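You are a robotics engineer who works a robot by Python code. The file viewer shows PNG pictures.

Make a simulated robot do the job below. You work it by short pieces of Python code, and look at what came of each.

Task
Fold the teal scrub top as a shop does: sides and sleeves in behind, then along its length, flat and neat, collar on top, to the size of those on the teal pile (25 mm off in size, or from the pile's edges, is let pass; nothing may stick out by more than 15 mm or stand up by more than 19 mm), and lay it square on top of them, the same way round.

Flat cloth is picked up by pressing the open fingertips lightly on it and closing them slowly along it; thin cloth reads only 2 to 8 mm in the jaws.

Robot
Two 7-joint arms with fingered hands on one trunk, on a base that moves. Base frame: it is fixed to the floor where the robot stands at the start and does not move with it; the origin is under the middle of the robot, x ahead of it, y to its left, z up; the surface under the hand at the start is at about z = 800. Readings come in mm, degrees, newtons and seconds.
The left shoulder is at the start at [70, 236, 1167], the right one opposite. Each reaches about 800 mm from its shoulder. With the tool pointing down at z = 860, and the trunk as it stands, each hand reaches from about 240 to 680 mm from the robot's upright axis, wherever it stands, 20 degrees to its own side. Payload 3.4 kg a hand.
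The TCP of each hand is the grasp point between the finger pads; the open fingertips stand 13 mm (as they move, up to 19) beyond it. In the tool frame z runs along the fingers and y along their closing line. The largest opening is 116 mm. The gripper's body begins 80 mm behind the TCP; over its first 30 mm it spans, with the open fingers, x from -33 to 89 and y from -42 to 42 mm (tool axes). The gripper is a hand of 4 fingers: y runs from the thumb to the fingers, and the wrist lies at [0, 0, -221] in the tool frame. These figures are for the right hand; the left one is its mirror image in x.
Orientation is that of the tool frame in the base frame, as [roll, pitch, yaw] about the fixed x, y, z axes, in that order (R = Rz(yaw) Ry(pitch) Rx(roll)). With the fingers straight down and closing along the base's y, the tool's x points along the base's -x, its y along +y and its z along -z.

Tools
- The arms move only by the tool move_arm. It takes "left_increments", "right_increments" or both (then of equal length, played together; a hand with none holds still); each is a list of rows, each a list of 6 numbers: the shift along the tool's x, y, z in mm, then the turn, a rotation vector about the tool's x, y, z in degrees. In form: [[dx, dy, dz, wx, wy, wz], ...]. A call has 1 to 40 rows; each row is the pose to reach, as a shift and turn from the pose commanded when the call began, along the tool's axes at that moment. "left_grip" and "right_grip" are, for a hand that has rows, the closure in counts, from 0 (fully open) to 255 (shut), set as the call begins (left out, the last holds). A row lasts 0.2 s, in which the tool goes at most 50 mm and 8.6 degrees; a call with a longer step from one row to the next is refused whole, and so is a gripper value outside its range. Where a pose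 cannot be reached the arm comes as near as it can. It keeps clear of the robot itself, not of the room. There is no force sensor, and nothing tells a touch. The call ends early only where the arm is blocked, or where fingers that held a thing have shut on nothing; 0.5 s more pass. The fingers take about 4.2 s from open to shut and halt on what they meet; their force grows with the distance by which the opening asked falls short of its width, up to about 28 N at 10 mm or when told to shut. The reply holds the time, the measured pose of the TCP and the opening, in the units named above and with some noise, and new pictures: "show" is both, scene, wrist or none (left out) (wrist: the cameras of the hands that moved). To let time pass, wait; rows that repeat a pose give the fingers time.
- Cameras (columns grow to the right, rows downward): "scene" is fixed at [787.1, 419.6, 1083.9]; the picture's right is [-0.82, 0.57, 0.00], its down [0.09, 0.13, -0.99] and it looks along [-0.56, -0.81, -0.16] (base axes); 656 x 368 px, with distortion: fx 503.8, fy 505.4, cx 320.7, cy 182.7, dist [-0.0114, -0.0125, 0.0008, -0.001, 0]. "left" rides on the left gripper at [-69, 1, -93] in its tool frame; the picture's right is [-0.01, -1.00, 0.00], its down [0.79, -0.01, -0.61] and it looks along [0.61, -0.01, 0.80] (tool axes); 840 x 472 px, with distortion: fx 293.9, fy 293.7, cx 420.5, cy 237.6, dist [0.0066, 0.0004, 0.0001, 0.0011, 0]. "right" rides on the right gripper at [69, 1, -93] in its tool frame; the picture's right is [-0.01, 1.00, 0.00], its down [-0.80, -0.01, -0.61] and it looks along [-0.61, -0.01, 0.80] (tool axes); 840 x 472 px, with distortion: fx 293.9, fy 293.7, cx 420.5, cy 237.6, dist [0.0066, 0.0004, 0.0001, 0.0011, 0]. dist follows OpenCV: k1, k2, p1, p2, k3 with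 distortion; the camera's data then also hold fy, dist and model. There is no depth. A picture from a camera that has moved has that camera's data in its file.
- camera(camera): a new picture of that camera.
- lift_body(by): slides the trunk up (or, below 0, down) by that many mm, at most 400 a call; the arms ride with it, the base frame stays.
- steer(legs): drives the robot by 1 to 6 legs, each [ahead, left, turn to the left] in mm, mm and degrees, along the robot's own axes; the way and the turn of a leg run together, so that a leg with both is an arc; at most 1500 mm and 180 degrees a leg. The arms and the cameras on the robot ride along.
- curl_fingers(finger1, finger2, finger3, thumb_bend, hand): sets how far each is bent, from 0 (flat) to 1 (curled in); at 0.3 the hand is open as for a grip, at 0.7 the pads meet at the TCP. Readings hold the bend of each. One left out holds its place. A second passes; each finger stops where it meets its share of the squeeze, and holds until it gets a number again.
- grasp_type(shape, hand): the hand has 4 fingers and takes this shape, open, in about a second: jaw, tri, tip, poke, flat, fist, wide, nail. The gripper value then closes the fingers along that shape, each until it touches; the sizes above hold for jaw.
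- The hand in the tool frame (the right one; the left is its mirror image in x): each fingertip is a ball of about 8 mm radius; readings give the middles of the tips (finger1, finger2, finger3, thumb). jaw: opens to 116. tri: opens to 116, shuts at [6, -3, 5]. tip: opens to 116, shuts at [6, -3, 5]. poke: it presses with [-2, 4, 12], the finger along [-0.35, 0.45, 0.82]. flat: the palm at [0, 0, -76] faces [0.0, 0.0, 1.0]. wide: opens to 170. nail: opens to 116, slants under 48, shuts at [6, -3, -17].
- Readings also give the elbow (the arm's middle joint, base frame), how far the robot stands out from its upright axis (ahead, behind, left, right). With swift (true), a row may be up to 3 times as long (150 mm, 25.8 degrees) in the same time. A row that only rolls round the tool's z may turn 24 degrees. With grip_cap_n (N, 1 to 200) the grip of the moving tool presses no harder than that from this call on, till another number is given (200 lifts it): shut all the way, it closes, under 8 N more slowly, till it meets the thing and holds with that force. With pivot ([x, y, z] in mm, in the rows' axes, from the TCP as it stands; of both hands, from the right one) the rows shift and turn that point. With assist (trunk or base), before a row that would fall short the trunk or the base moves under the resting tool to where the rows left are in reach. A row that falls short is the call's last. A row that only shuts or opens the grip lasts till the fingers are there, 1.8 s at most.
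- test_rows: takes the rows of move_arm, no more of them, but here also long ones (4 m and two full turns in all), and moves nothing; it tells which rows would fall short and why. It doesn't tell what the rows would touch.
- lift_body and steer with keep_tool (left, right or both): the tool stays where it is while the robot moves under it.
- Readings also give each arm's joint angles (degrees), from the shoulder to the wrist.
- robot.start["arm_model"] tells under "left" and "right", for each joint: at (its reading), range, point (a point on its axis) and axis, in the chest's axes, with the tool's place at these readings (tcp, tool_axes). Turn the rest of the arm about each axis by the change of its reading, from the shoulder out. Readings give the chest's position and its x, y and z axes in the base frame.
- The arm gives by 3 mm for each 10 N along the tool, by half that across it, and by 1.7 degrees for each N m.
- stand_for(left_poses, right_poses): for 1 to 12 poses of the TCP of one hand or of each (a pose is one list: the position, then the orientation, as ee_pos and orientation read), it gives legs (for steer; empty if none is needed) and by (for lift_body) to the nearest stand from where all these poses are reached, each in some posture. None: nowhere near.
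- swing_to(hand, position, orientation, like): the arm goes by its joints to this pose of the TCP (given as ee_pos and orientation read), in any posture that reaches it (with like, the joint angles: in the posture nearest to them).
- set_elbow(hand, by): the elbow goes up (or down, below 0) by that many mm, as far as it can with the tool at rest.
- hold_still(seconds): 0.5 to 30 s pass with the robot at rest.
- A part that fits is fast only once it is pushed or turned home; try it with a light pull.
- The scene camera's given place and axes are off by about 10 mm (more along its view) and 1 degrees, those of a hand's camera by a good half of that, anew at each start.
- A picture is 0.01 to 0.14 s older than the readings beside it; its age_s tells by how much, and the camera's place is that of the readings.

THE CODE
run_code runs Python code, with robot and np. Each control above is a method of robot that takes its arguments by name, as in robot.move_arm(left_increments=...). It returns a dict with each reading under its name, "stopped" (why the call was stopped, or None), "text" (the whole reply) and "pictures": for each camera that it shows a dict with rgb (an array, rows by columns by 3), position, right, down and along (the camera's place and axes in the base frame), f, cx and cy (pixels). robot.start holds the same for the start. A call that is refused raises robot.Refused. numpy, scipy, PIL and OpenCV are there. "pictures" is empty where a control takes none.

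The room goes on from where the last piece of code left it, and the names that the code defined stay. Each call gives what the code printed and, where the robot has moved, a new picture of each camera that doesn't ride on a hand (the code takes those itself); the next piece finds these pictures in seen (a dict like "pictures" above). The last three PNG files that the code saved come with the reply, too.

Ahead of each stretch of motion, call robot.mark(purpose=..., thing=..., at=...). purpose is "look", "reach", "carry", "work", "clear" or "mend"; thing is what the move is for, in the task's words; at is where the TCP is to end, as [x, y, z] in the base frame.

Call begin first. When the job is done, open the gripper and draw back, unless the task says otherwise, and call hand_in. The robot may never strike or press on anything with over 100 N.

Request:
begin()

```text
The code runs in /workdir/runs/start0.
time: 0.0
left_ee_pos: [455.5, 51.2, 1093.3]
left_orientation: [179.9, -0.1, -180.0]
left_opening: 115.9
left_shape: jaw
left_bend: [0.3, 0.3, 0.3, 0.3]
left_fingertips: [[-19.0, 65.8, 5.2], [19.3, 66.0, 5.1], [19.0, -64.9, 5.0], [-19.2, -66.2, 4.9]]
left_joint angles: [105.4, 23.1, -82.7, 89.7, -75.6, 103.1, -20.7]
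left_elbow: [322.0, 317.0, 1240.0]
right_ee_pos: [399.0, -258.2, 1091.3]
right_orientation: [179.9, 0.0, -180.0]
right_opening: 115.9
right_shape: jaw
right_bend: [0.3, 0.3, 0.3, 0.3]
right_fingertips: [[19.8, 65.9, 5.2], [-19.7, 65.3, 4.8], [-18.5, -66.1, 5.3], [18.7, -65.9, 5.0]]
right_joint angles: [-19.6, 128.1, 35.2, 115.3, 126.4, -83.6, -48.5]
right_elbow: [153.0, -441.0, 1330.0]
trunk travel left (down, up): [-673.0, 267.0]
robot x, y, heading: [-1.7, -0.2, -0.2]
stands out: [550.0, 260.0, 380.0, 520.0]
chest position: [3.0, -0.9, 1166.7]
chest axes: [[1.0, 0.0, -0.0026], [0.0, 1.0, 0.0008], [0.0026, -0.0008, 1.0]]
at 0 s; pictures: scene
```

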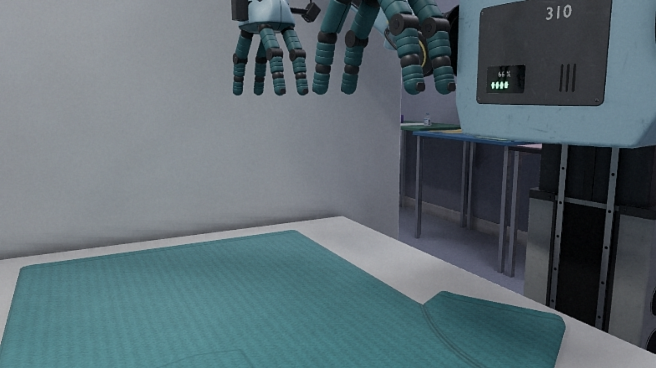

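```python
from PIL import Image
import cv2, json
print(robot.start.keys())
print(robot.start['arm_model'])
P={}
for c in ['left','right','scene']:
    r=robot.camera(camera=c)
    p=r['pictures'][c]; P[c]=p
    print(c,{k:v for k,v in p.items() if k!='rgb'})
    Image.fromarray(p['rgb']).save(f'{c}0.png')
print(r['text'])
```

```text
dict_keys(['stopped', 'text', 'time', 'left_ee_pos', 'left_orientation', 'left_opening', 'left_shape', 'left_bend', 'left_fingertips', 'left_joint angles', 'left_elbow', 'right_ee_pos', 'right_orientation', 'right_opening', 'right_shape', 'right_bend', 'right_fingertips', 'right_joint angles', 'right_elbow', 'trunk travel left (down, up)', 'robot x, y, heading', 'stands out', 'chest position', 'chest axes', 'pictures', 'arm_model'])
{'left': {'at': [105.37, 23.06, -82.66, 89.74, -75.62, 103.14, -20.71], 'range': [[-66.0, 170.0], [-23.0, 147.0], [-147.0, 147.0], [2.0, 144.0], [-164.0, 164.0], [-115.0, 115.0], [-172.0, 172.0]], 'point': [[67.0, 170.1, 0.1], [67.0, 237.0, 0.1], [139.7, 269.1, 20.3], [319.2, 318.0, 73.9], [378.0, 240.9, 103.1], [449.0, 53.0, 150.4], [449.2, 53.0, 95.4]], 'axis': [[0.0, -1.0, 0.0008], [-0.2676, 0.0007, 0.9635], [-0.8865, -0.3919, -0.2459], [0.3136, -0.1183, -0.9421], [-0.3441, 0.9106, -0.2289], [0.9352, 0.3542, 0.0033], [-0.0037, 0.0003, 1.0]], 'slides': [False, False, False, False, False, False, False], 'tcp': [449.8, 52.9, -71.1], 'tool_axes': [[-1.0, -0.0007, -0.0037], [-0.0007, 1.0, -0.0003], [0.0037, -0.0003, -1.0]]}, 'right': {'at': [-19.59, 128.07, 35.24, 115.3, 126.44, -83.63, -48.51], 'range': [[-66.0, 170.0], [-23.0, 147.0], [-147.0, 147.0], [2.0, 144.0], [-164.0, 164.0], [-115.0, 115.0], [-172.0, 172.0]], 'point': [[67.0, -168.3, 0.4], [67.0, -235.2, 0.4], [83.8, -299.8, 48.2], [149.5, -440.2, 164.1],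 [238.5, -392.3, 170.7], [392.3, -256.5, 148.5], [392.6, -256.5, 93.5]], 'axis': [[0.0, -1.0, 0.0008], [-0.943, 0.0003, 0.3328], [0.2052, -0.7868, 0.582], [-0.3301, 0.5042, 0.798], [0.7454, 0.658, -0.1074], [0.662, -0.7495, 0.0031], [0.0047, 0.0, -1.0]], 'slides': [False, False, False, False, False, False, False], 'tcp': [393.4, -256.5, -72.9], 'tool_axes': [[-1.0, 0.0005, -0.0047], [0.0005, 1.0, 0.0], [0.0047, 0.0, -1.0]]}}
left {'position': array([ 524.1,   51.3, 1186.1]), 'right': array([ 0.0095, -1.    , -0.0027]), 'down': array([-0.7935, -0.0093,  0.6084]), 'along': array([-0.6084, -0.0036, -0.7936]), 'f': 293.9, 'cx': 420.5, 'cy': 237.6, 'fy': 293.7, 'dist': array([0.0066, 0.0004, 0.0001, 0.0011, 0.    ]), 'model': 'radial', 'age_s': 0.018}
right {'position': array([ 330.3, -258.1, 1183.3]), 'right': array([0.0097, 1.    , 0.003 ]), 'down': array([ 0.7955, -0.0095,  0.6059]), 'along': array([ 0.6058, -0.0034, -0.7956]), 'f': 293.9, 'cx': 420.5, 'cy': 237.6, 'fy': 293.7, 'dist': array([0.0066, 0.0004, 0.0001, 0.0011, 0.    ]), 'model': 'radial', 'age_s': 0.03}
scene {'position': array([ 787.1,  419.6, 1083.9]), 'right': array([-0.8214,  0.5704,  0.    ]), 'down': array([ 0.0931,  0.134 , -0.9866]), 'along': array([-0.5628, -0.8104, -0.1631]), 'f': 503.8, 'cx': 320.7, 'cy': 182.7, 'fy': 505.4, 'dist': array([-0.0114, -0.0125,  0.0008, -0.001 ,  0.    ]), 'model': 'radial', 'age_s': 0.112}
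taken
at 0 s; pictures: left0.png, right0.png, scene0.png
```

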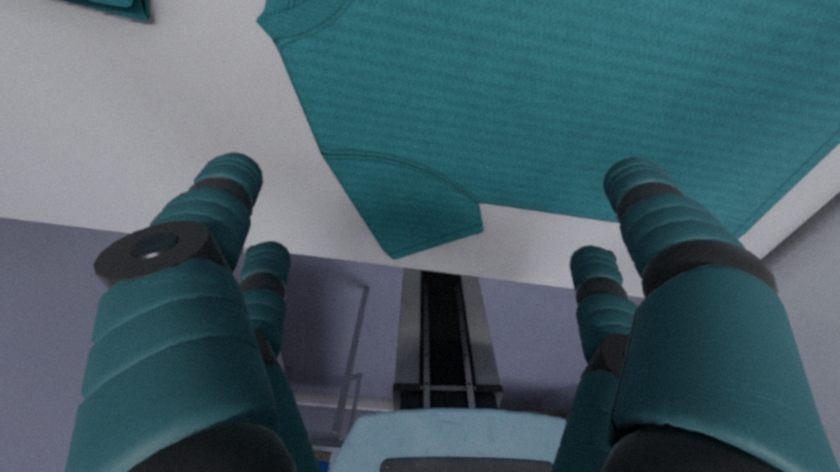

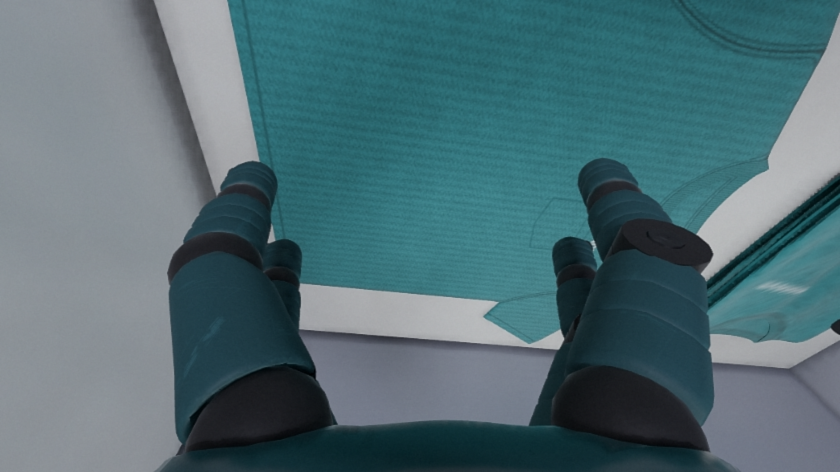

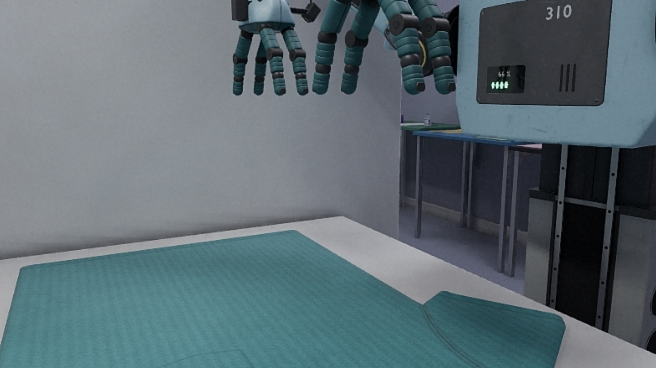

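```python
def proj(p, X):
    X=np.asarray(X,float); d=X-p['position']
    z=d@p['along']; x=(d@p['right'])/z; y=(d@p['down'])/z
    k1,k2,p1,p2,k3=p['dist']; r2=x*x+y*y
    f=1+k1*r2+k2*r2*r2+k3*r2**3
    xd=x*f+2*p1*x*y+p2*(r2+2*x*x); yd=y*f+p1*(r2+2*y*y)+2*p2*x*y
    u=p['f']*xd+p['cx']; v=p['fy']*yd+p['cy']
    bad=(z<10)|(r2>4)
    return np.where(bad,-1e4,u),np.where(bad,-1e4,v)
def ray(p,u,v):
    K=np.array([[p['f'],0,p['cx']],[0,p['fy'],p['cy']],[0,0,1]])
    n=cv2.undistortPoints(np.array([[[u,v]]],float),K,np.array(p['dist'],float))[0,0]
    d=p['along']+n[0]*p['right']+n[1]*p['down']
    return d/np.linalg.norm(d)
def onz(p,u,v,z=800):
    d=ray(p,u,v); t=(z-p['position'][2])/d[2]
    return p['position']+t*d
def ortho(p,z=800,x0=100,x1=1150,y0=-600,y1=800,s=1.0,grid=True):
    # picture: up = +x, left = +y
    xs=np.arange(x1,x0,-1/s); ys=np.arange(y1,y0,-1/s)
    Y,X=np.meshgrid(ys,xs)
    W=np.stack([X,Y,np.full_like(X,z)],-1)
    u,v=proj(p,W)
    im=cv2.remap(p['rgb'],u.astype(np.float32),v.astype(np.float32),cv2.INTER_LINEAR)
    if grid:
        im=im.copy(); st=100 if s<1.5 else 50
        for x in range(int(np.ceil(x0/st))*st,int(x1),st):
            r_=int((x1-x)*s); im[min(r_,im.shape[0]-1),::3]=(255,255,0); cv2.putText(im,str(x),(2,r_-2),0,0.4,(255,60,0),1)
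        for y in range(int(np.ceil(y0/st))*st,int(y1),st):
            c_=int((y1-y)*s); im[::3,min(c_,im.shape[1]-1)]=(255,255,0); cv2.putText(im,str(y),(c_+2,12),0,0.4,(255,60,0),1)
    return im
def save(im,n): Image.fromarray(im).save(n)
for c in P: save(ortho(P[c],s=0.8),f'o_{c}.png')
```

```text
at 0 s; pictures: o_left.png, o_right.png, o_scene.png
```

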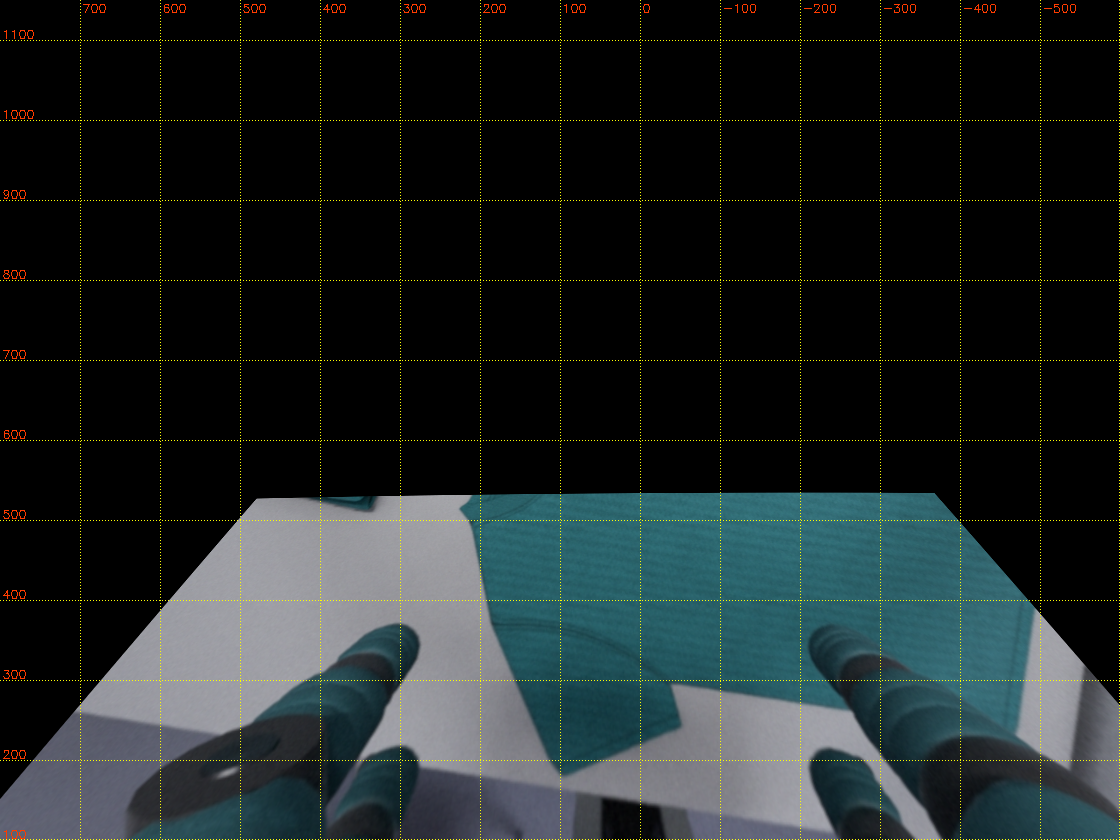

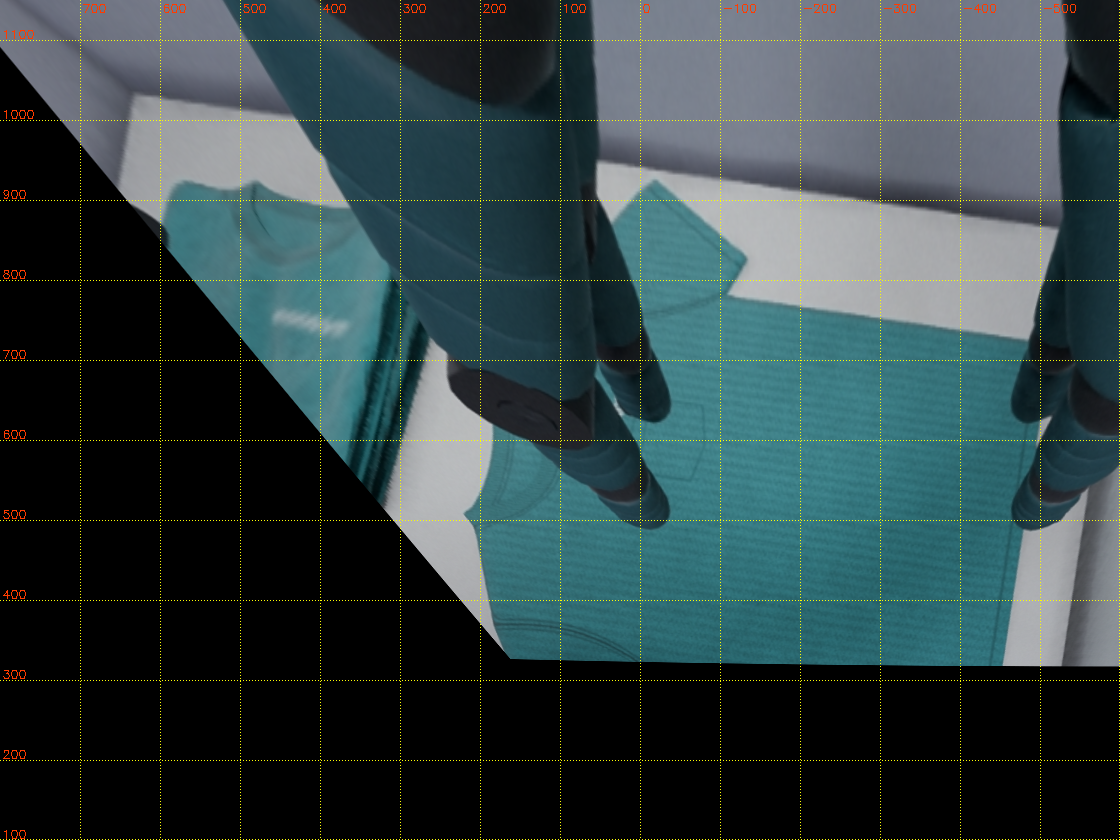

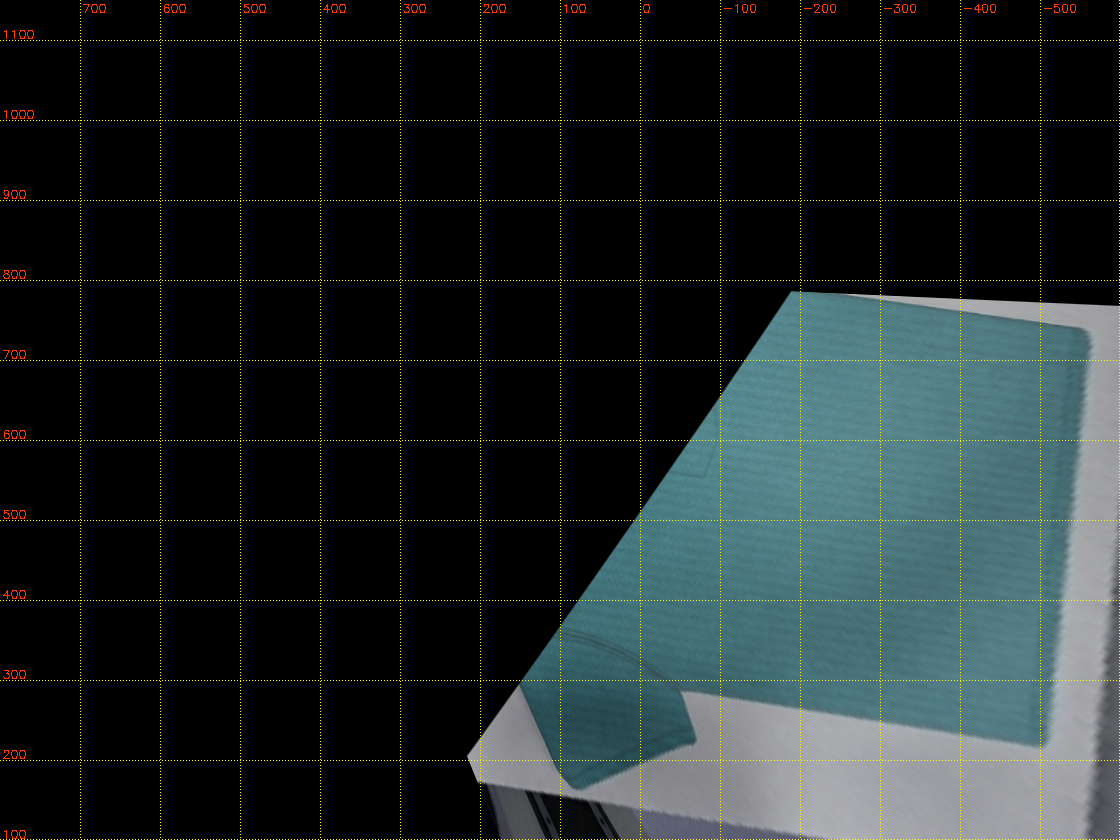

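```python
def avg(c,n=6):
    ps=[robot.camera(camera=c)['pictures'][c] for _ in range(n)]
    p=dict(ps[-1]); p['rgb']=np.mean([q['rgb'].astype(float) for q in ps],0).round().astype(np.uint8)
    p['position']=np.mean([q['position'] for q in ps],0)
    for k in ['right','down','along']:
        v=np.mean([q[k] for q in ps],0); p[k]=v/np.linalg.norm(v)
    return p
def crop(p,u0,v0,u1,v1,s=4,g=1.0):
    im=p['rgb'][v0:v1,u0:u1].astype(float)*g
    return cv2.resize(np.clip(im,0,255).astype(np.uint8),None,fx=s,fy=s,interpolation=cv2.INTER_CUBIC)
for c in P: P[c]=avg(c)
save(crop(P['right'],500,120,840,400,3.5,1.5),'a.png')
save(crop(P['left'],0,0,420,160,3,1.5),'b.png')
save(crop(P['scene'],0,200,656,368,2,1.3),'c.png')
```

```text
at 0 s; pictures: a.png, b.png, c.png
```

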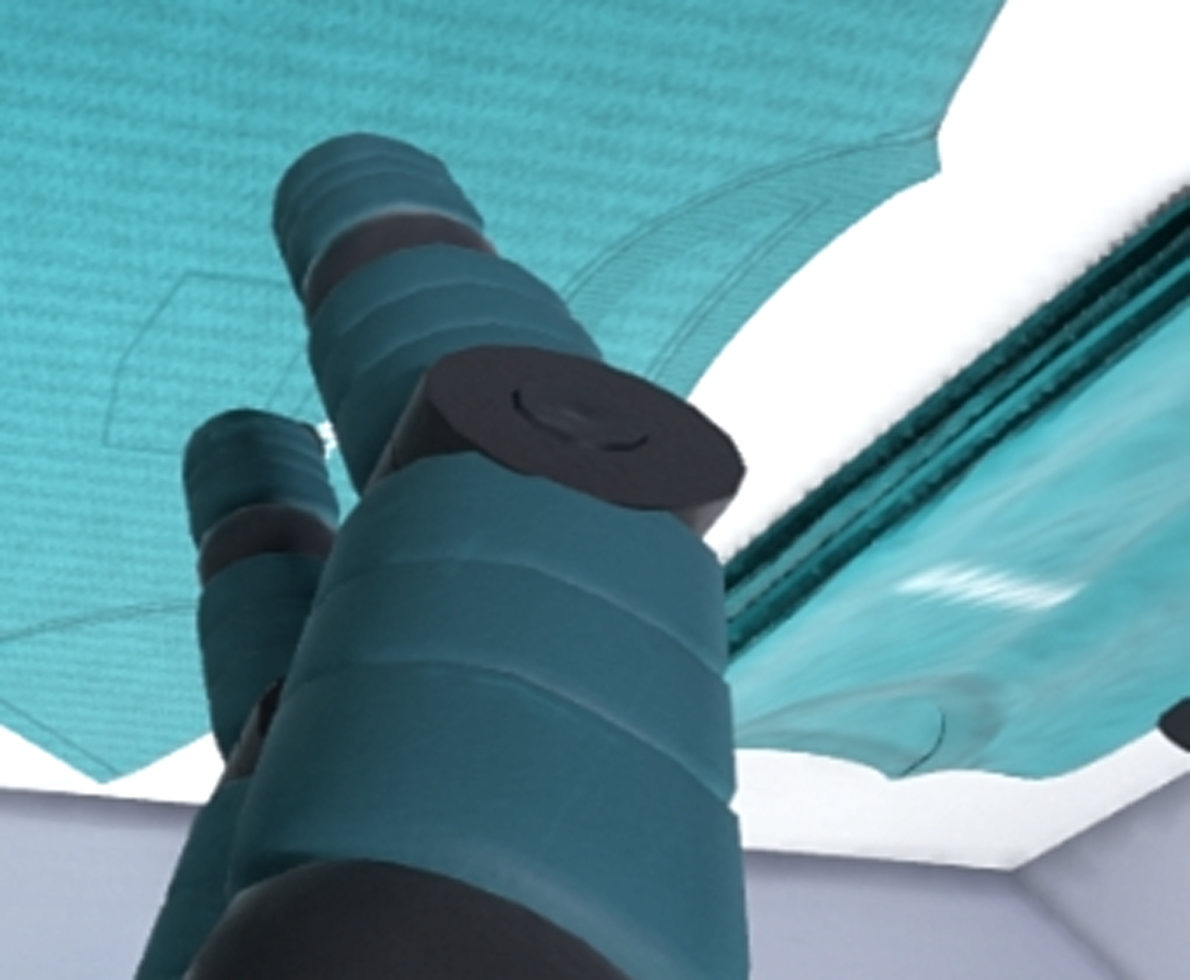

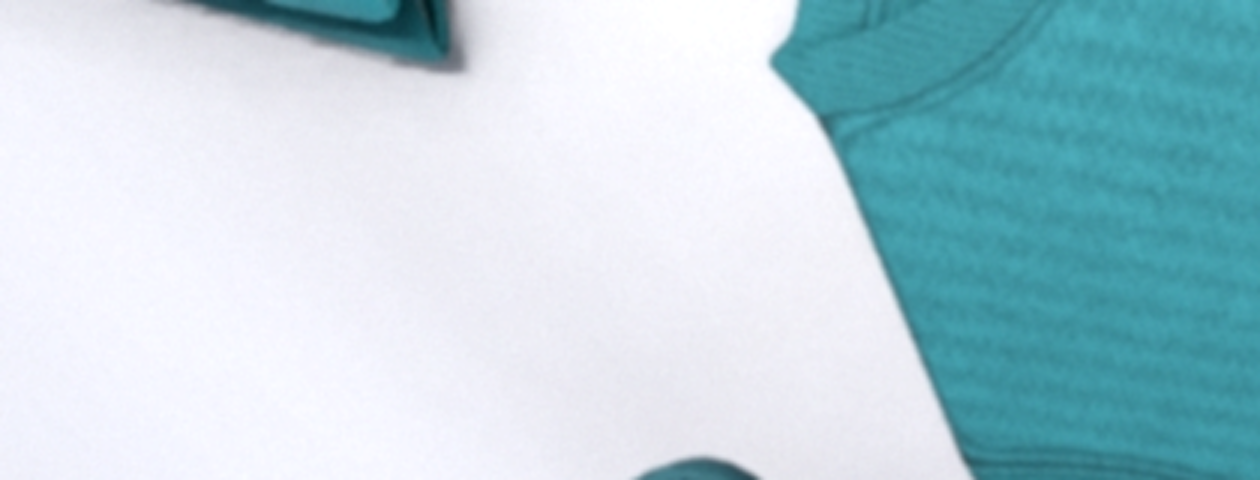

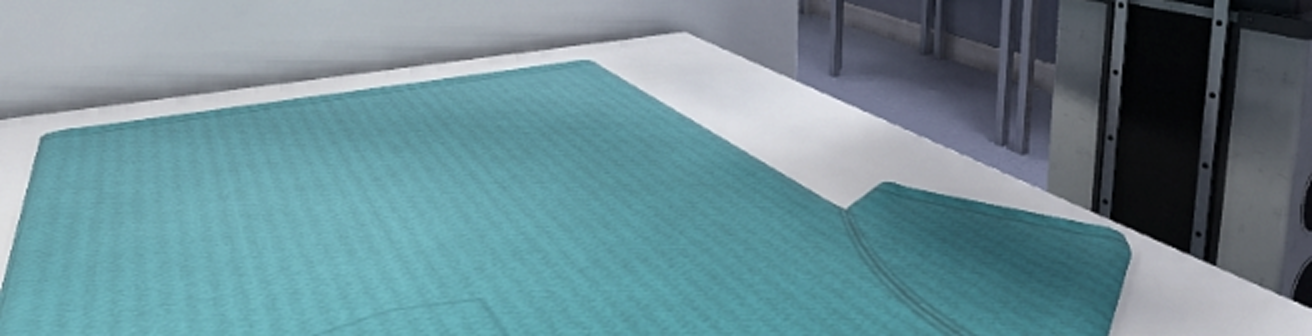

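```python
from scipy.spatial.transform import Rotation as Ro, Slerp
def RPY(o): return Ro.from_euler('xyz',o,degrees=True)
def Rz(a): return Ro.from_euler('z',a,degrees=True)
def Ry(a): return Ro.from_euler('y',a,degrees=True)
def Rx(a): return Ro.from_euler('x',a,degrees=True)
DOWN=RPY([180,0,180])
S={'last':robot.start}
CMD={h:(np.array(robot.start[h+'_ee_pos'],float),RPY(robot.start[h+'_orientation'])) for h in ['left','right']}
def meas(h,r=None):
    r=r or S['last']; return np.array(r[h+'_ee_pos'],float),RPY(r[h+'_orientation'])
def sync(r=None):
    for h in CMD: CMD[h]=meas(h,r)
def rows(h,poses):
    p0,R0=CMD[h]
    return [[float(a) for a in np.r_[R0.inv().apply(np.array(p)-p0),(R0.inv()*R).as_rotvec(degrees=True)]] for p,R in poses]
def line(a,b,n):
    sl=Slerp([0,1],Ro.concatenate([a[1],b[1]]))
    return [(np.array(a[0])+(np.array(b[0])-np.array(a[0]))*t,sl(t)) for t in np.arange(1,n+1)/n]
def nsteps(a,b,d=40,w=7.5):
    return int(max(1,np.ceil(np.linalg.norm(np.array(a[0])-np.array(b[0]))/d),np.ceil(np.degrees((a[1].inv()*b[1]).magnitude())/w)))
def rep(r):
    S['last']=r
    print('t',r['time'],'stopped',r['stopped'],'base',r['robot x, y, heading'],'chest',r['chest position'],'out',r['stands out'])
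    for h in ['left','right']:
        print(' ',h,r[h+'_ee_pos'],r[h+'_orientation'],'open',r[h+'_opening'],'elbow',r[h+'_elbow'],'q',r[h+'_joint angles'],'cmd-meas',np.round(CMD[h][0]-np.array(r[h+'_ee_pos']),1))
def move(L=None,R=None,quiet=False,**kw):
    a={}
    if L is not None: a['left_increments']=rows('left',L)
    if R is not None: a['right_increments']=rows('right',R)
    r=robot.move_arm(**a,**kw)
    if L is not None: CMD['left']=(np.array(L[-1][0],float),L[-1][1])
    if R is not None: CMD['right']=(np.array(R[-1][0],float),R[-1][1])
    S['last']=r
    if not quiet or r['stopped']: rep(r)
    head=r['text'].split('time:')[0].strip()
    if head: print('  text:',head[:600])
    return r
def test(L=None,R=None):
    a={}
    if L is not None: a['left_increments']=rows('left',L)
    if R is not None: a['right_increments']=rows('right',R)
    r=robot.test_rows(**a); return r
tgt=(np.array([500,230,1180.]),Ry(-37)*DOWN)
print(tgt[1].as_matrix().round(2))
L=line(CMD['left'],tgt,nsteps(CMD['left'],tgt))
r=test(L=L); print(r)
# wall / table edges
for u,v in [(0,259),(343,216),(520,305),(656,355)]: print('scene',onz(P['scene'],u,v).round())
for u,v in [(153,2),(215,195),(300,330),(550,349),(790,368)]: print('right',onz(P['right'],u,v).round())
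for u,v in [(0,217),(400,267),(640,297),(762,258),(838,190)]: print('left',onz(P['left'],u,v).round())
```

```text
[[-0.8  0.   0.6]
 [ 0.   1.   0. ]
 [-0.6  0.  -0.8]]
{'stopped': None, 'text': 'every row is in reach\nleft fingertips at the last pose, as now bent (base frame): [[517.0, 297.0, 1188.0], [486.0, 297.0, 1165.0], [486.0, 165.0, 1165.0], [517.0, 165.0, 1188.0]]', 'every row is in reach': '', 'left fingertips at the last pose, as now bent (base frame)': [[517.0, 297.0, 1188.0], [486.0, 297.0, 1165.0], [486.0, 165.0, 1165.0], [517.0, 165.0, 1188.0]], 'pictures': {}}
scene [ 766. -630.  800.]
scene [  49. -547.  800.]
scene [176.  31. 800.]
scene [175. 205. 800.]
right [ 320. -528.  800.]
right [ 540. -561.  800.]
right [ 869. -521.  800.]
right [948.  35. 800.]
right [1032.  636.  800.]
left [261. 707. 800.]
left [161.  86. 800.]
left [  88. -377.  800.]
left [ 191. -537.  800.]
left [ 322. -551.  800.]
at 0 s; pictures: scene
```

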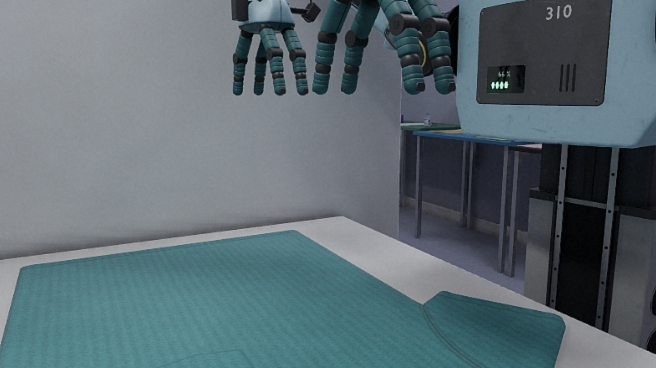

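```python
tgt=(np.array([490,230,1170.]),Ry(-40)*DOWN)
robot.mark(purpose="look",thing="teal pile and teal scrub top",at=tgt[0].tolist())
r=move(L=line(CMD['left'],tgt,nsteps(CMD['left'],tgt)))
P['l1']=avg('left',4)
save(cv2.resize(P['l1']['rgb'],None,fx=1.5,fy=1.5,interpolation=cv2.INTER_CUBIC),'a.png')
save(ortho(P['l1'],s=0.9),'b.png')
```

```text
t 1.9 stopped None base [-1.7, -0.2, -0.2] chest [2.6, -0.1, 1166.7] out [520.0, 260.0, 540.0, 520.0]
  left [489.6, 230.9, 1170.0] [-179.9, 39.8, -179.9] open 115.9 elbow [201.0, 472.0, 1221.0] q [109.7, 64.8, -76.2, 123.3, -99.6, 90.8, -32.5] cmd-meas [ 0.4 -0.9  0. ]
  right [399.2, -257.5, 1090.9] [179.9, -0.1, -180.0] open 115.9 elbow [154.0, -441.0, 1330.0] q [-19.8, 128.1, 35.2, 115.1, 126.5, -83.6, -48.6] cmd-meas [-0.2 -0.7  0.4]
at 2 s; pictures: scene, a.png, b.png
```

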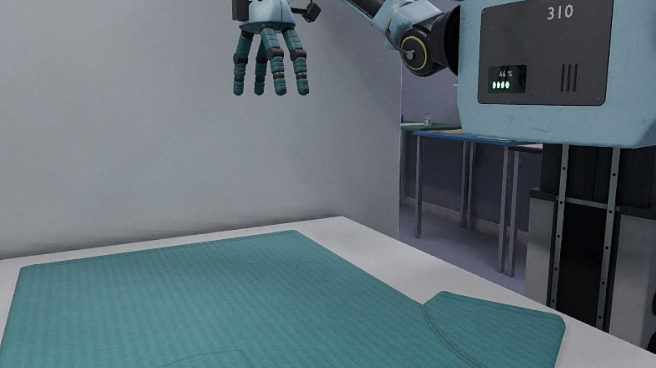

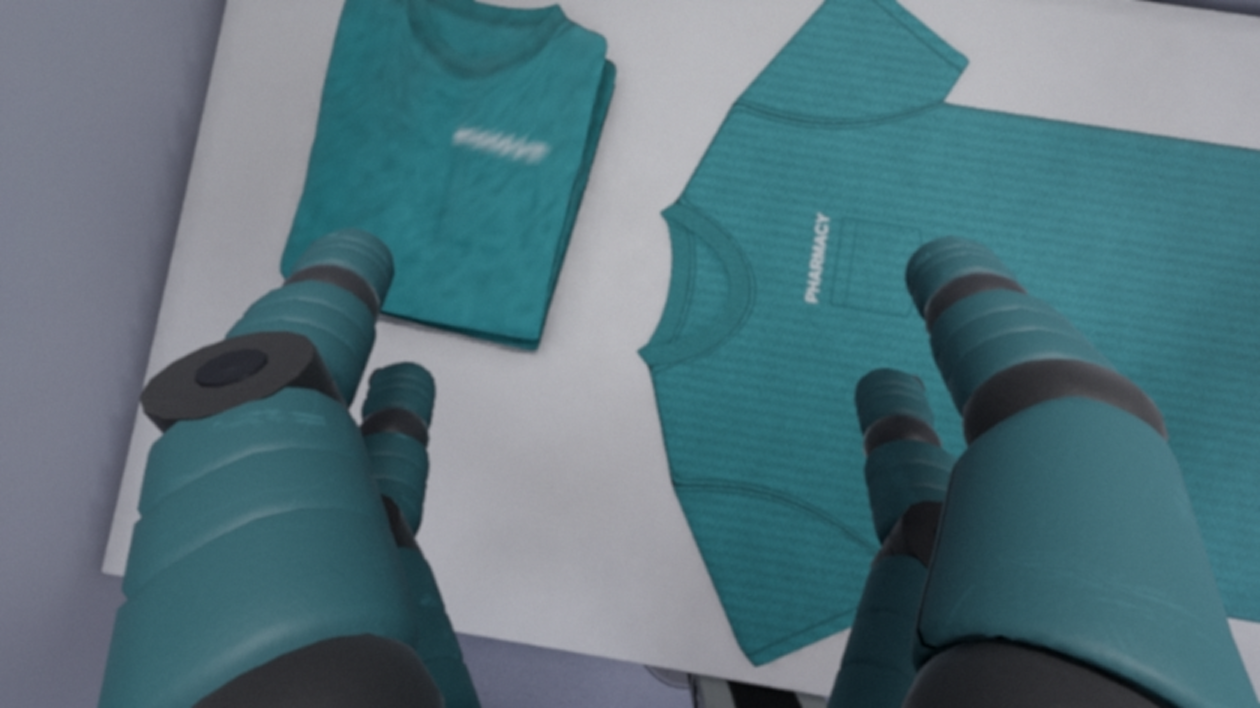

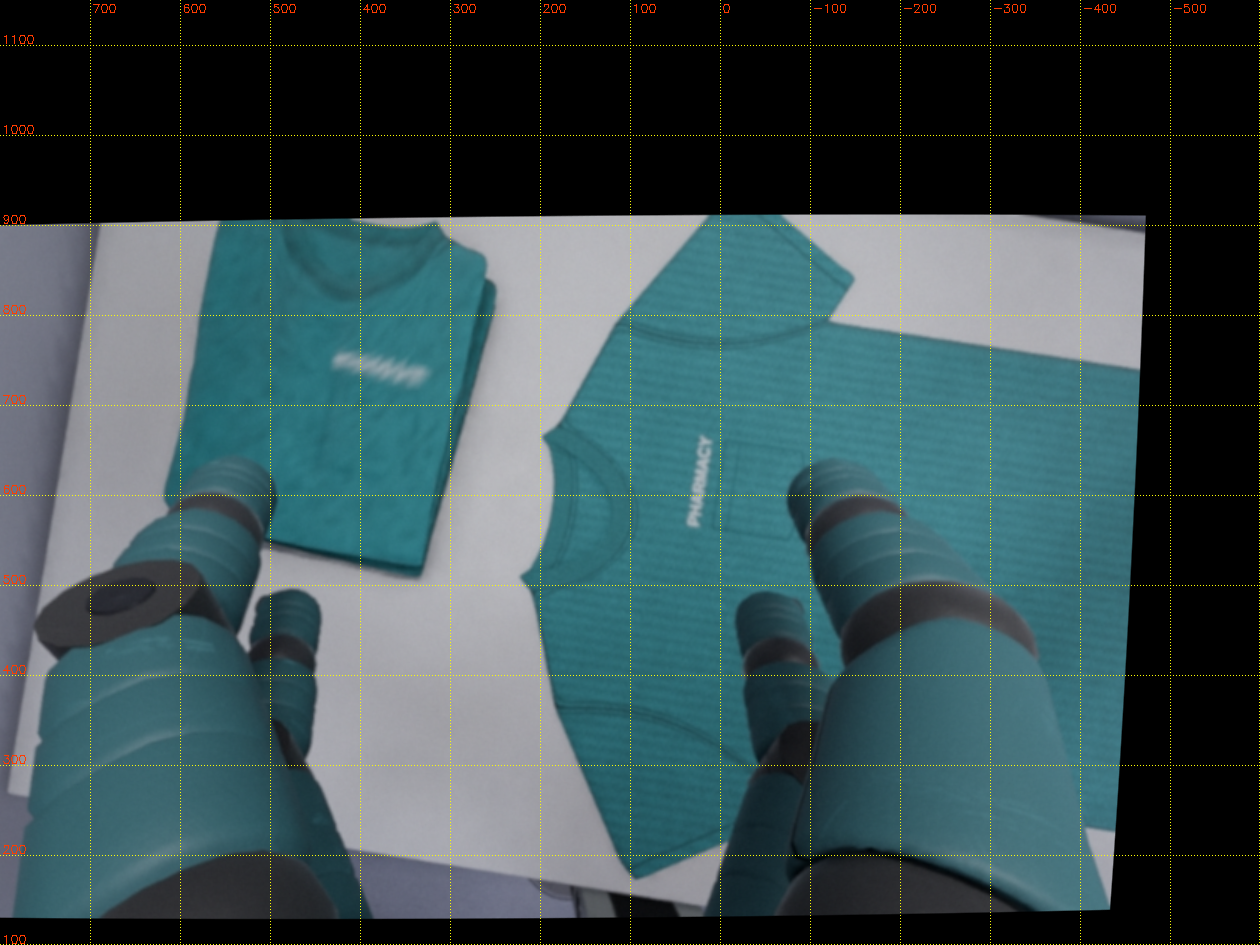

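```python
def tiles(items,r=14,s=8,cols=5,g=1.5):
    out=[]
    for name,c,u,v in items:
        im=cv2.copyMakeBorder(P[c]['rgb'],50,50,50,50,cv2.BORDER_CONSTANT)
        M=np.array([[1/s,0,u+50-r],[0,1/s,v+50-r]])
        t=cv2.warpAffine(im,M,(2*r*s,2*r*s),flags=cv2.INTER_CUBIC|cv2.WARP_INVERSE_MAP)
        t=np.clip(t*g,0,255).astype(np.uint8)
        cv2.drawMarker(t,(r*s,r*s),(255,0,0),cv2.MARKER_CROSS,12,1)
        cv2.putText(t,f'{name} {c} {u},{v}',(2,12),0,0.42,(255,0,0),1)
        t[-1]=0;t[:,-1]=0
        out.append(t)
    while len(out)%cols: out.append(np.zeros_like(out[0]))
    return np.vstack([np.hstack(out[i:i+cols]) for i in range(0,len(out),cols)])
F=[('A','left',394,258),('A','l1',504.5,443),('A','scene',566,318),('B','left',483,231),('B','scene',441,291),('C','left',480,203),('C','scene',423,304),
('D','left',322,154),('D','l1',448,321),('D','right',826,48),('E','left',257,20),('E','l1',425,234),('E','right',768,169),('F','right',498,302),('F','l1',630,67),
('G','right',484,317),('G','l1',646,41),('H','right',553,198),('H','l1',605,210),('H','scene',241,350),('I','right',530,247),('I','l1',614,152),('J','scene',296,230),('K','scene',20,266),('T','right',530,343),
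('p','left',149,21),('p','l1',358,234),('q','l1',440,141),('r','l1',490,69),('s','l1',403,28)]
save(tiles(F,cols=6),'a.png')
save(crop(P['l1'],160,0,440,250,4,1.6),'b.png')
```

```text
at 2 s; pictures: a.png, b.png
```

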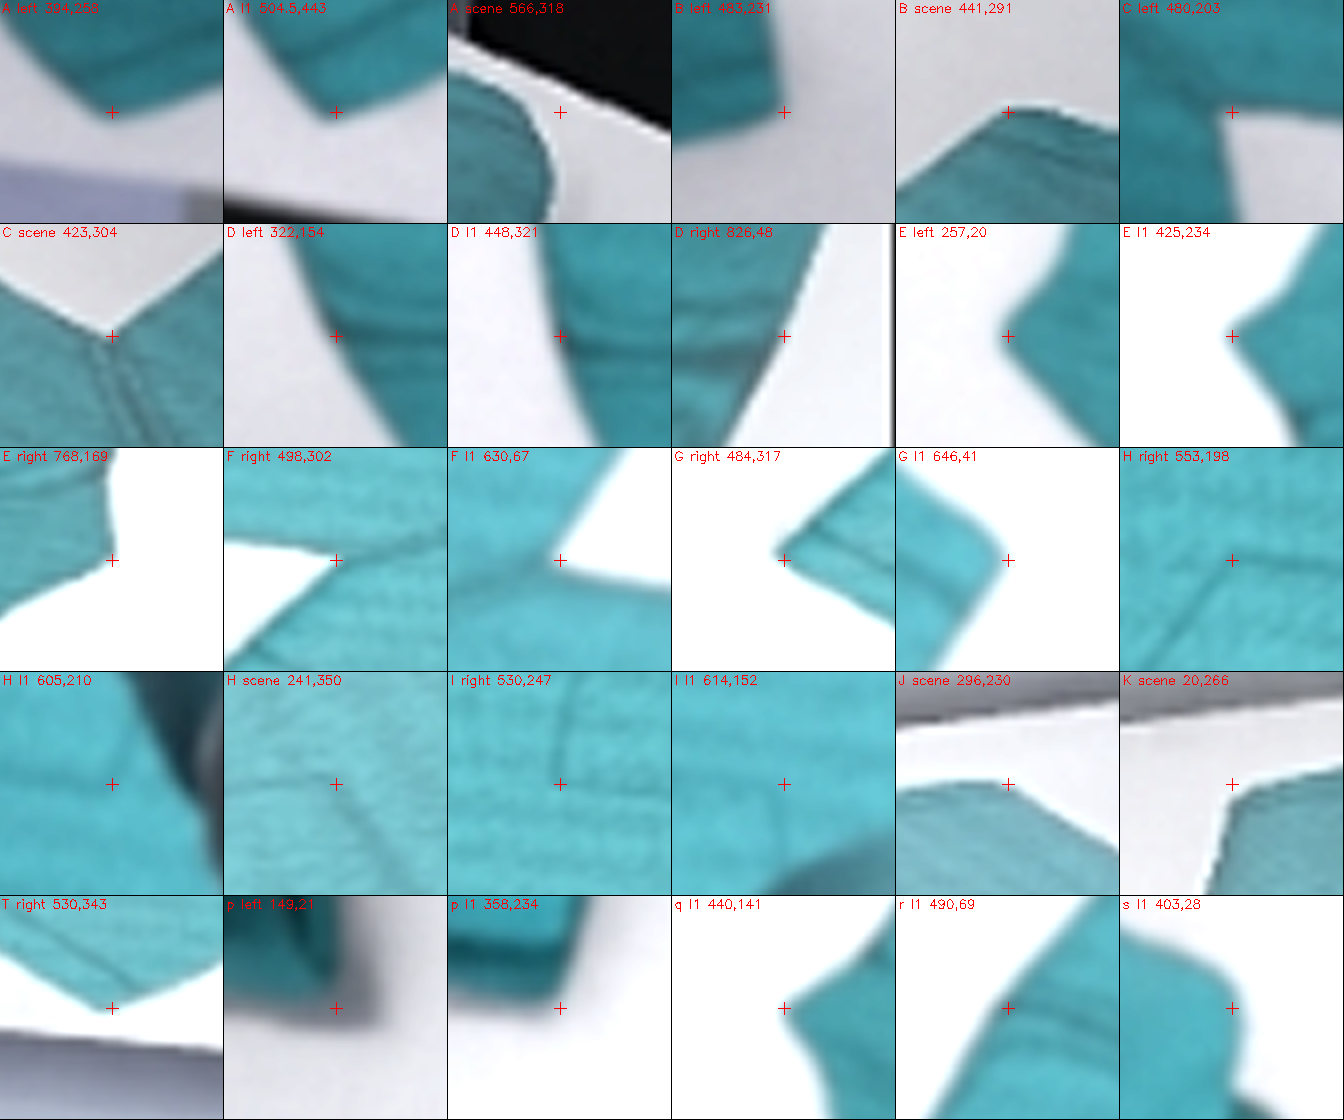

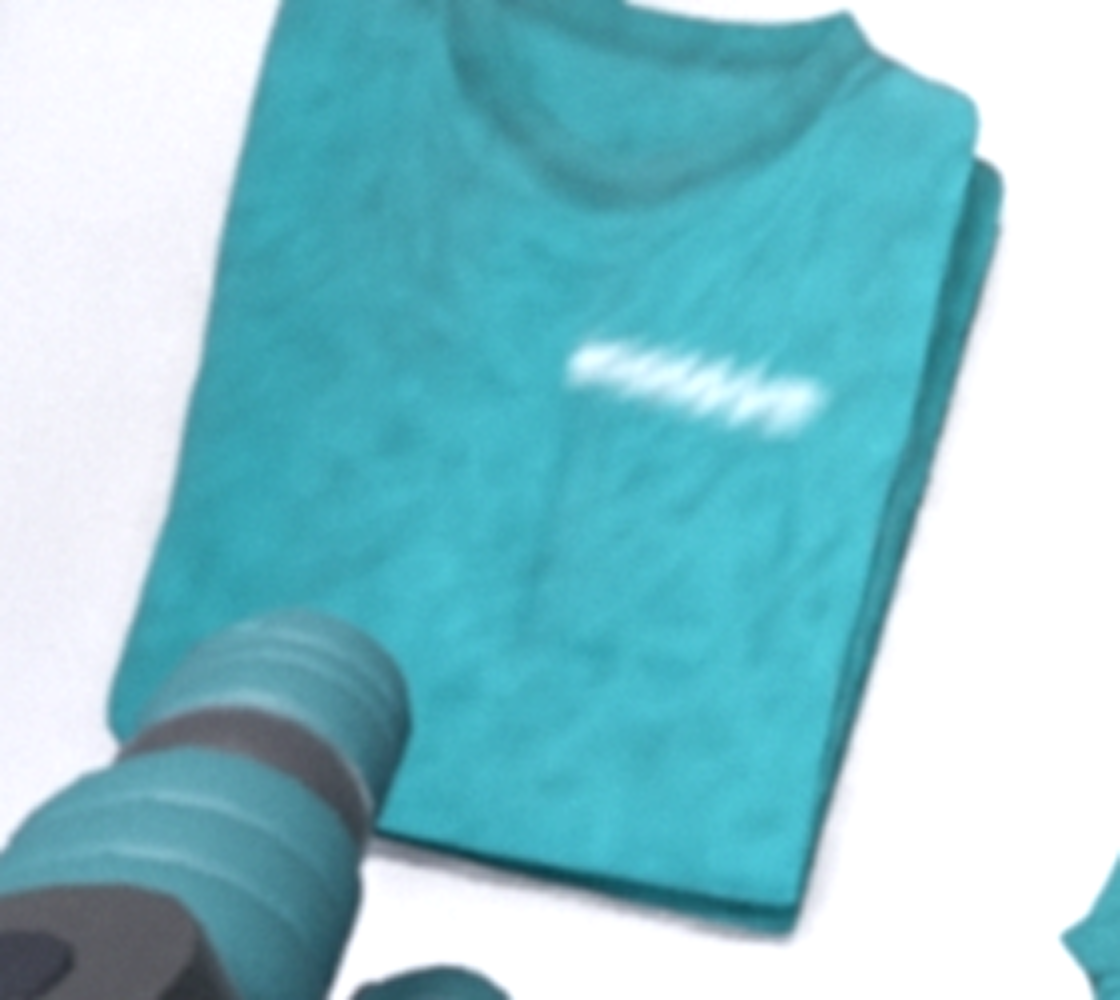

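```python
from scipy.optimize import least_squares
obs=[('A','left',394,259.3),('A','l1',503.8,444.3),('B','left',482.7,231.3),('B','scene',441.8,290.3),('C','left',479,202.8),('C','scene',422.3,304.3),
('D','left',321.5,154),('D','l1',448,322.8),('D','right',823.5,49.5),('E','left',256,20.2),('E','l1',424.5,234.3),('E','right',768.3,169.2),('F','right',498.3,301.6),('F','l1',628.8,68),
('G','right',483,316),('G','l1',645.5,41),('H','right',553,197.2),('H','l1',604.6,210.8),('H','scene',240.2,349),('I','right',529.5,247.3),('I','l1',612.8,152),
('p','left',149,20.5),('p','l1',357,233),('pp','right',782.5,287.5),('pp','l1',333.4,96.6),('pc','left',131,6),('pc','l1',358,225.5)]
flat=set('ABCDEFGHI')
mount={'left':'left','l1':'left','right':'right','scene':'scene'}
CAL={m:np.zeros(6) for m in ['left','right','scene']}
def corr(p,c):
    B=np.stack([p['right'],p['down'],p['along']],1)
    U,_,Vt=np.linalg.svd(B);B=U@Vt
    B2=B@Ro.from_rotvec(c[3:],degrees=True).as_matrix()
    q=dict(p); q['position']=p['position']+B@c[:3]; q['right'],q['down'],q['along']=B2.T
    return q
names=sorted({o[0] for o in obs})
def unpack(x):
    cal={'left':x[0:6],'right':x[6:12],'scene':x[12:18]}; z=x[18]
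    pts={n:x[19+3*i:22+3*i] for i,n in enumerate(names)}
    return cal,z,pts
def res(x):
    cal,z,pts=unpack(x); e=[]
    Q={c:corr(P[c],cal[mount[c]]) for c in mount}
    for n,c,u,v in obs:
        a,b=proj(Q[c],pts[n]); w=1/0.6 if n in flat else 1/1.2
        e+= [(a-u)*w,(b-v)*w]
    for n in flat: e.append((pts[n][2]-z)/0.3)
    for m in cal:
        k=1 if m=='scene' else .55
        e+=list(cal[m][:3]/(6*k))+list(cal[m][3:]/(.6*k))
    e.append((z-802)/10)
    return np.array(e,float)
x0=np.r_[np.zeros(18),800,np.concatenate([onz(P[[o for o in obs if o[0]==n][0][1]],*[o for o in obs if o[0]==n][0][2:]) for n in names])]
sol=least_squares(res,x0); cal,z,pts=unpack(sol.x)
cov=np.linalg.inv(sol.jac.T@sol.jac)
print({k:v.round(2) for k,v in cal.items()},z,np.sqrt(cov[18,18]),sol.cost)
for n in names: print(n,pts[n].round(1))
print(res(sol.x)[:2*len(obs)].round(1))
CAL=cal; ZT=z
Q={c:corr(P[c],cal[mount[c]]) for c in mount}
for n,c,u,v in [('J','scene',296,230),('K','scene',20,267.5),('T','right',529,343.3),('q','l1',440,141.3),('r','l1',489,69.5),('hem','right',228,0),('hem','right',258,160),('hem','left',839,143),('hem','left',738,236),('side','left',615,222),('side','right',301,284),('side','l1',839,100)]:
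    print(n,onz(Q[c],u,v,z).round())
```

```text
{'left': array([-3.28, -1.99,  8.63,  0.18, -0.52, -0.17]), 'right': array([-2.87,  3.27, -4.38, -0.06,  0.17,  0.12]), 'scene': array([ 5.43,  3.24,  5.86, -0.71,  0.31,  0.39])} 798.9158808117888 2.690732364491549 16.566334125393446
A [183.6 102.5 798.9]
B [244.9 -42.  799. ]
C [298.3 -28.7 798.8]
D [370.5 190.4 798.8]
E [513.  230.4 798.9]
F [ 792.  -105.6  798.8]
G [ 837.6 -132.4  798.9]
H [553.9 -61.  799. ]
I [650.9 -75.7 799. ]
p [512.  339.4 802.5]
pc [523.1 333.2 825.1]
pp [724.6 375.  828.8]
[-0.   0.2  0.  -0.2  0.3  0.8 -0.3  1.6 -0.4 -0.5  0.  -1.3  0.3 -0.3
  0.7 -0.1  0.7  0.2 -0.1  0.4 -0.2 -0.7 -0.3 -0.2  1.1  0.2  0.9 -0.
 -0.2  0.5 -0.2  0.3 -0.8  0.1 -0.7 -0.1  0.3 -0.1 -0.8 -0.4 -0.8 -0.1
 -0.  -0.2  0.1  0.5  0.  -0.1  0.  -0.1 -0.  -0.   0.   0.1]
J [ 237. -444.  799.]
K [ 731. -519.  799.]
T [938. -15. 799.]
q [667. 206. 799.]
r [789. 126. 799.]
hem [ 318. -456.  799.]
hem [ 490. -485.  799.]
hem [ 390. -469.  799.]
hem [ 242. -442.  799.]
side [ 266. -241.  799.]
side [ 735. -488.  799.]
side [ 738. -439.  799.]
at 2 s; pictures: none, as the robot has not moved
```

```python
a=ortho(Q['l1'],z=827,x0=480,x1=950,y0=220,y1=640,s=2)
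b=ortho(Q['right'],z=827,x0=480,x1=950,y0=220,y1=640,s=2)
save(np.clip(np.hstack([a,b])*1.3,0,255).astype(np.uint8),'a.png')
```

```text
at 2 s; pictures: a.png
```

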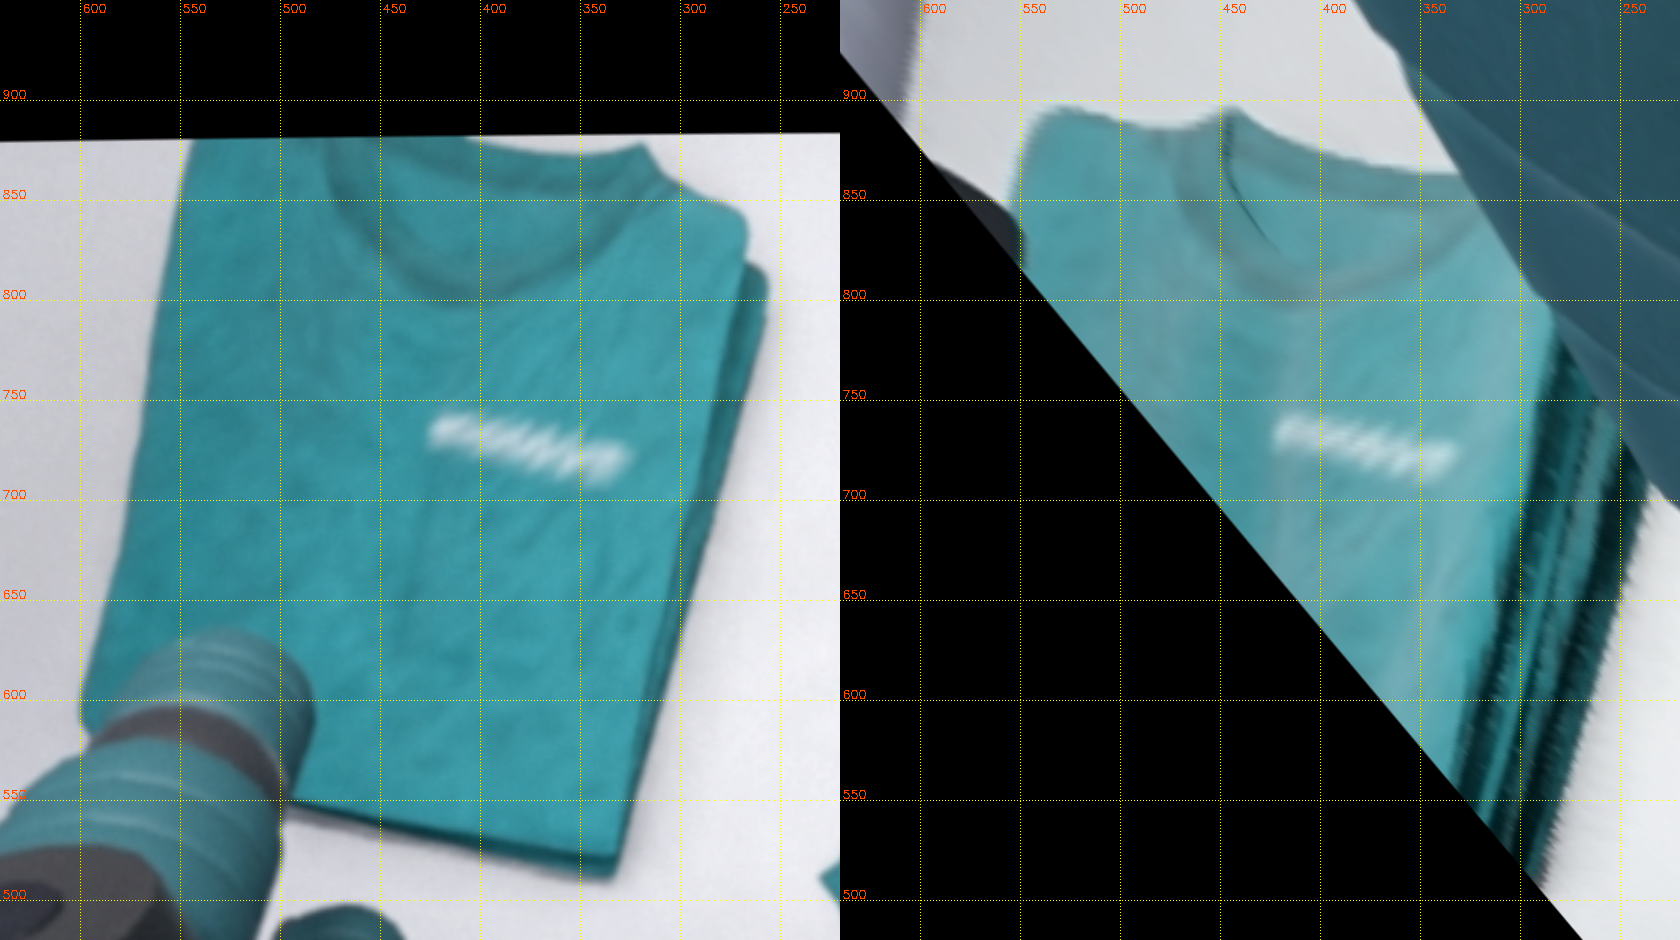

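```python
save(crop(P['left'],540,120,840,472,3,1.8),'a.png')
save(crop(P['right'],0,0,840,472,1.6,1.8),'b.png')
save(crop(P['scene'],300,0,656,368,3,1.6),'c.png')
```

```text
at 2 s; pictures: a.png, b.png, c.png
```

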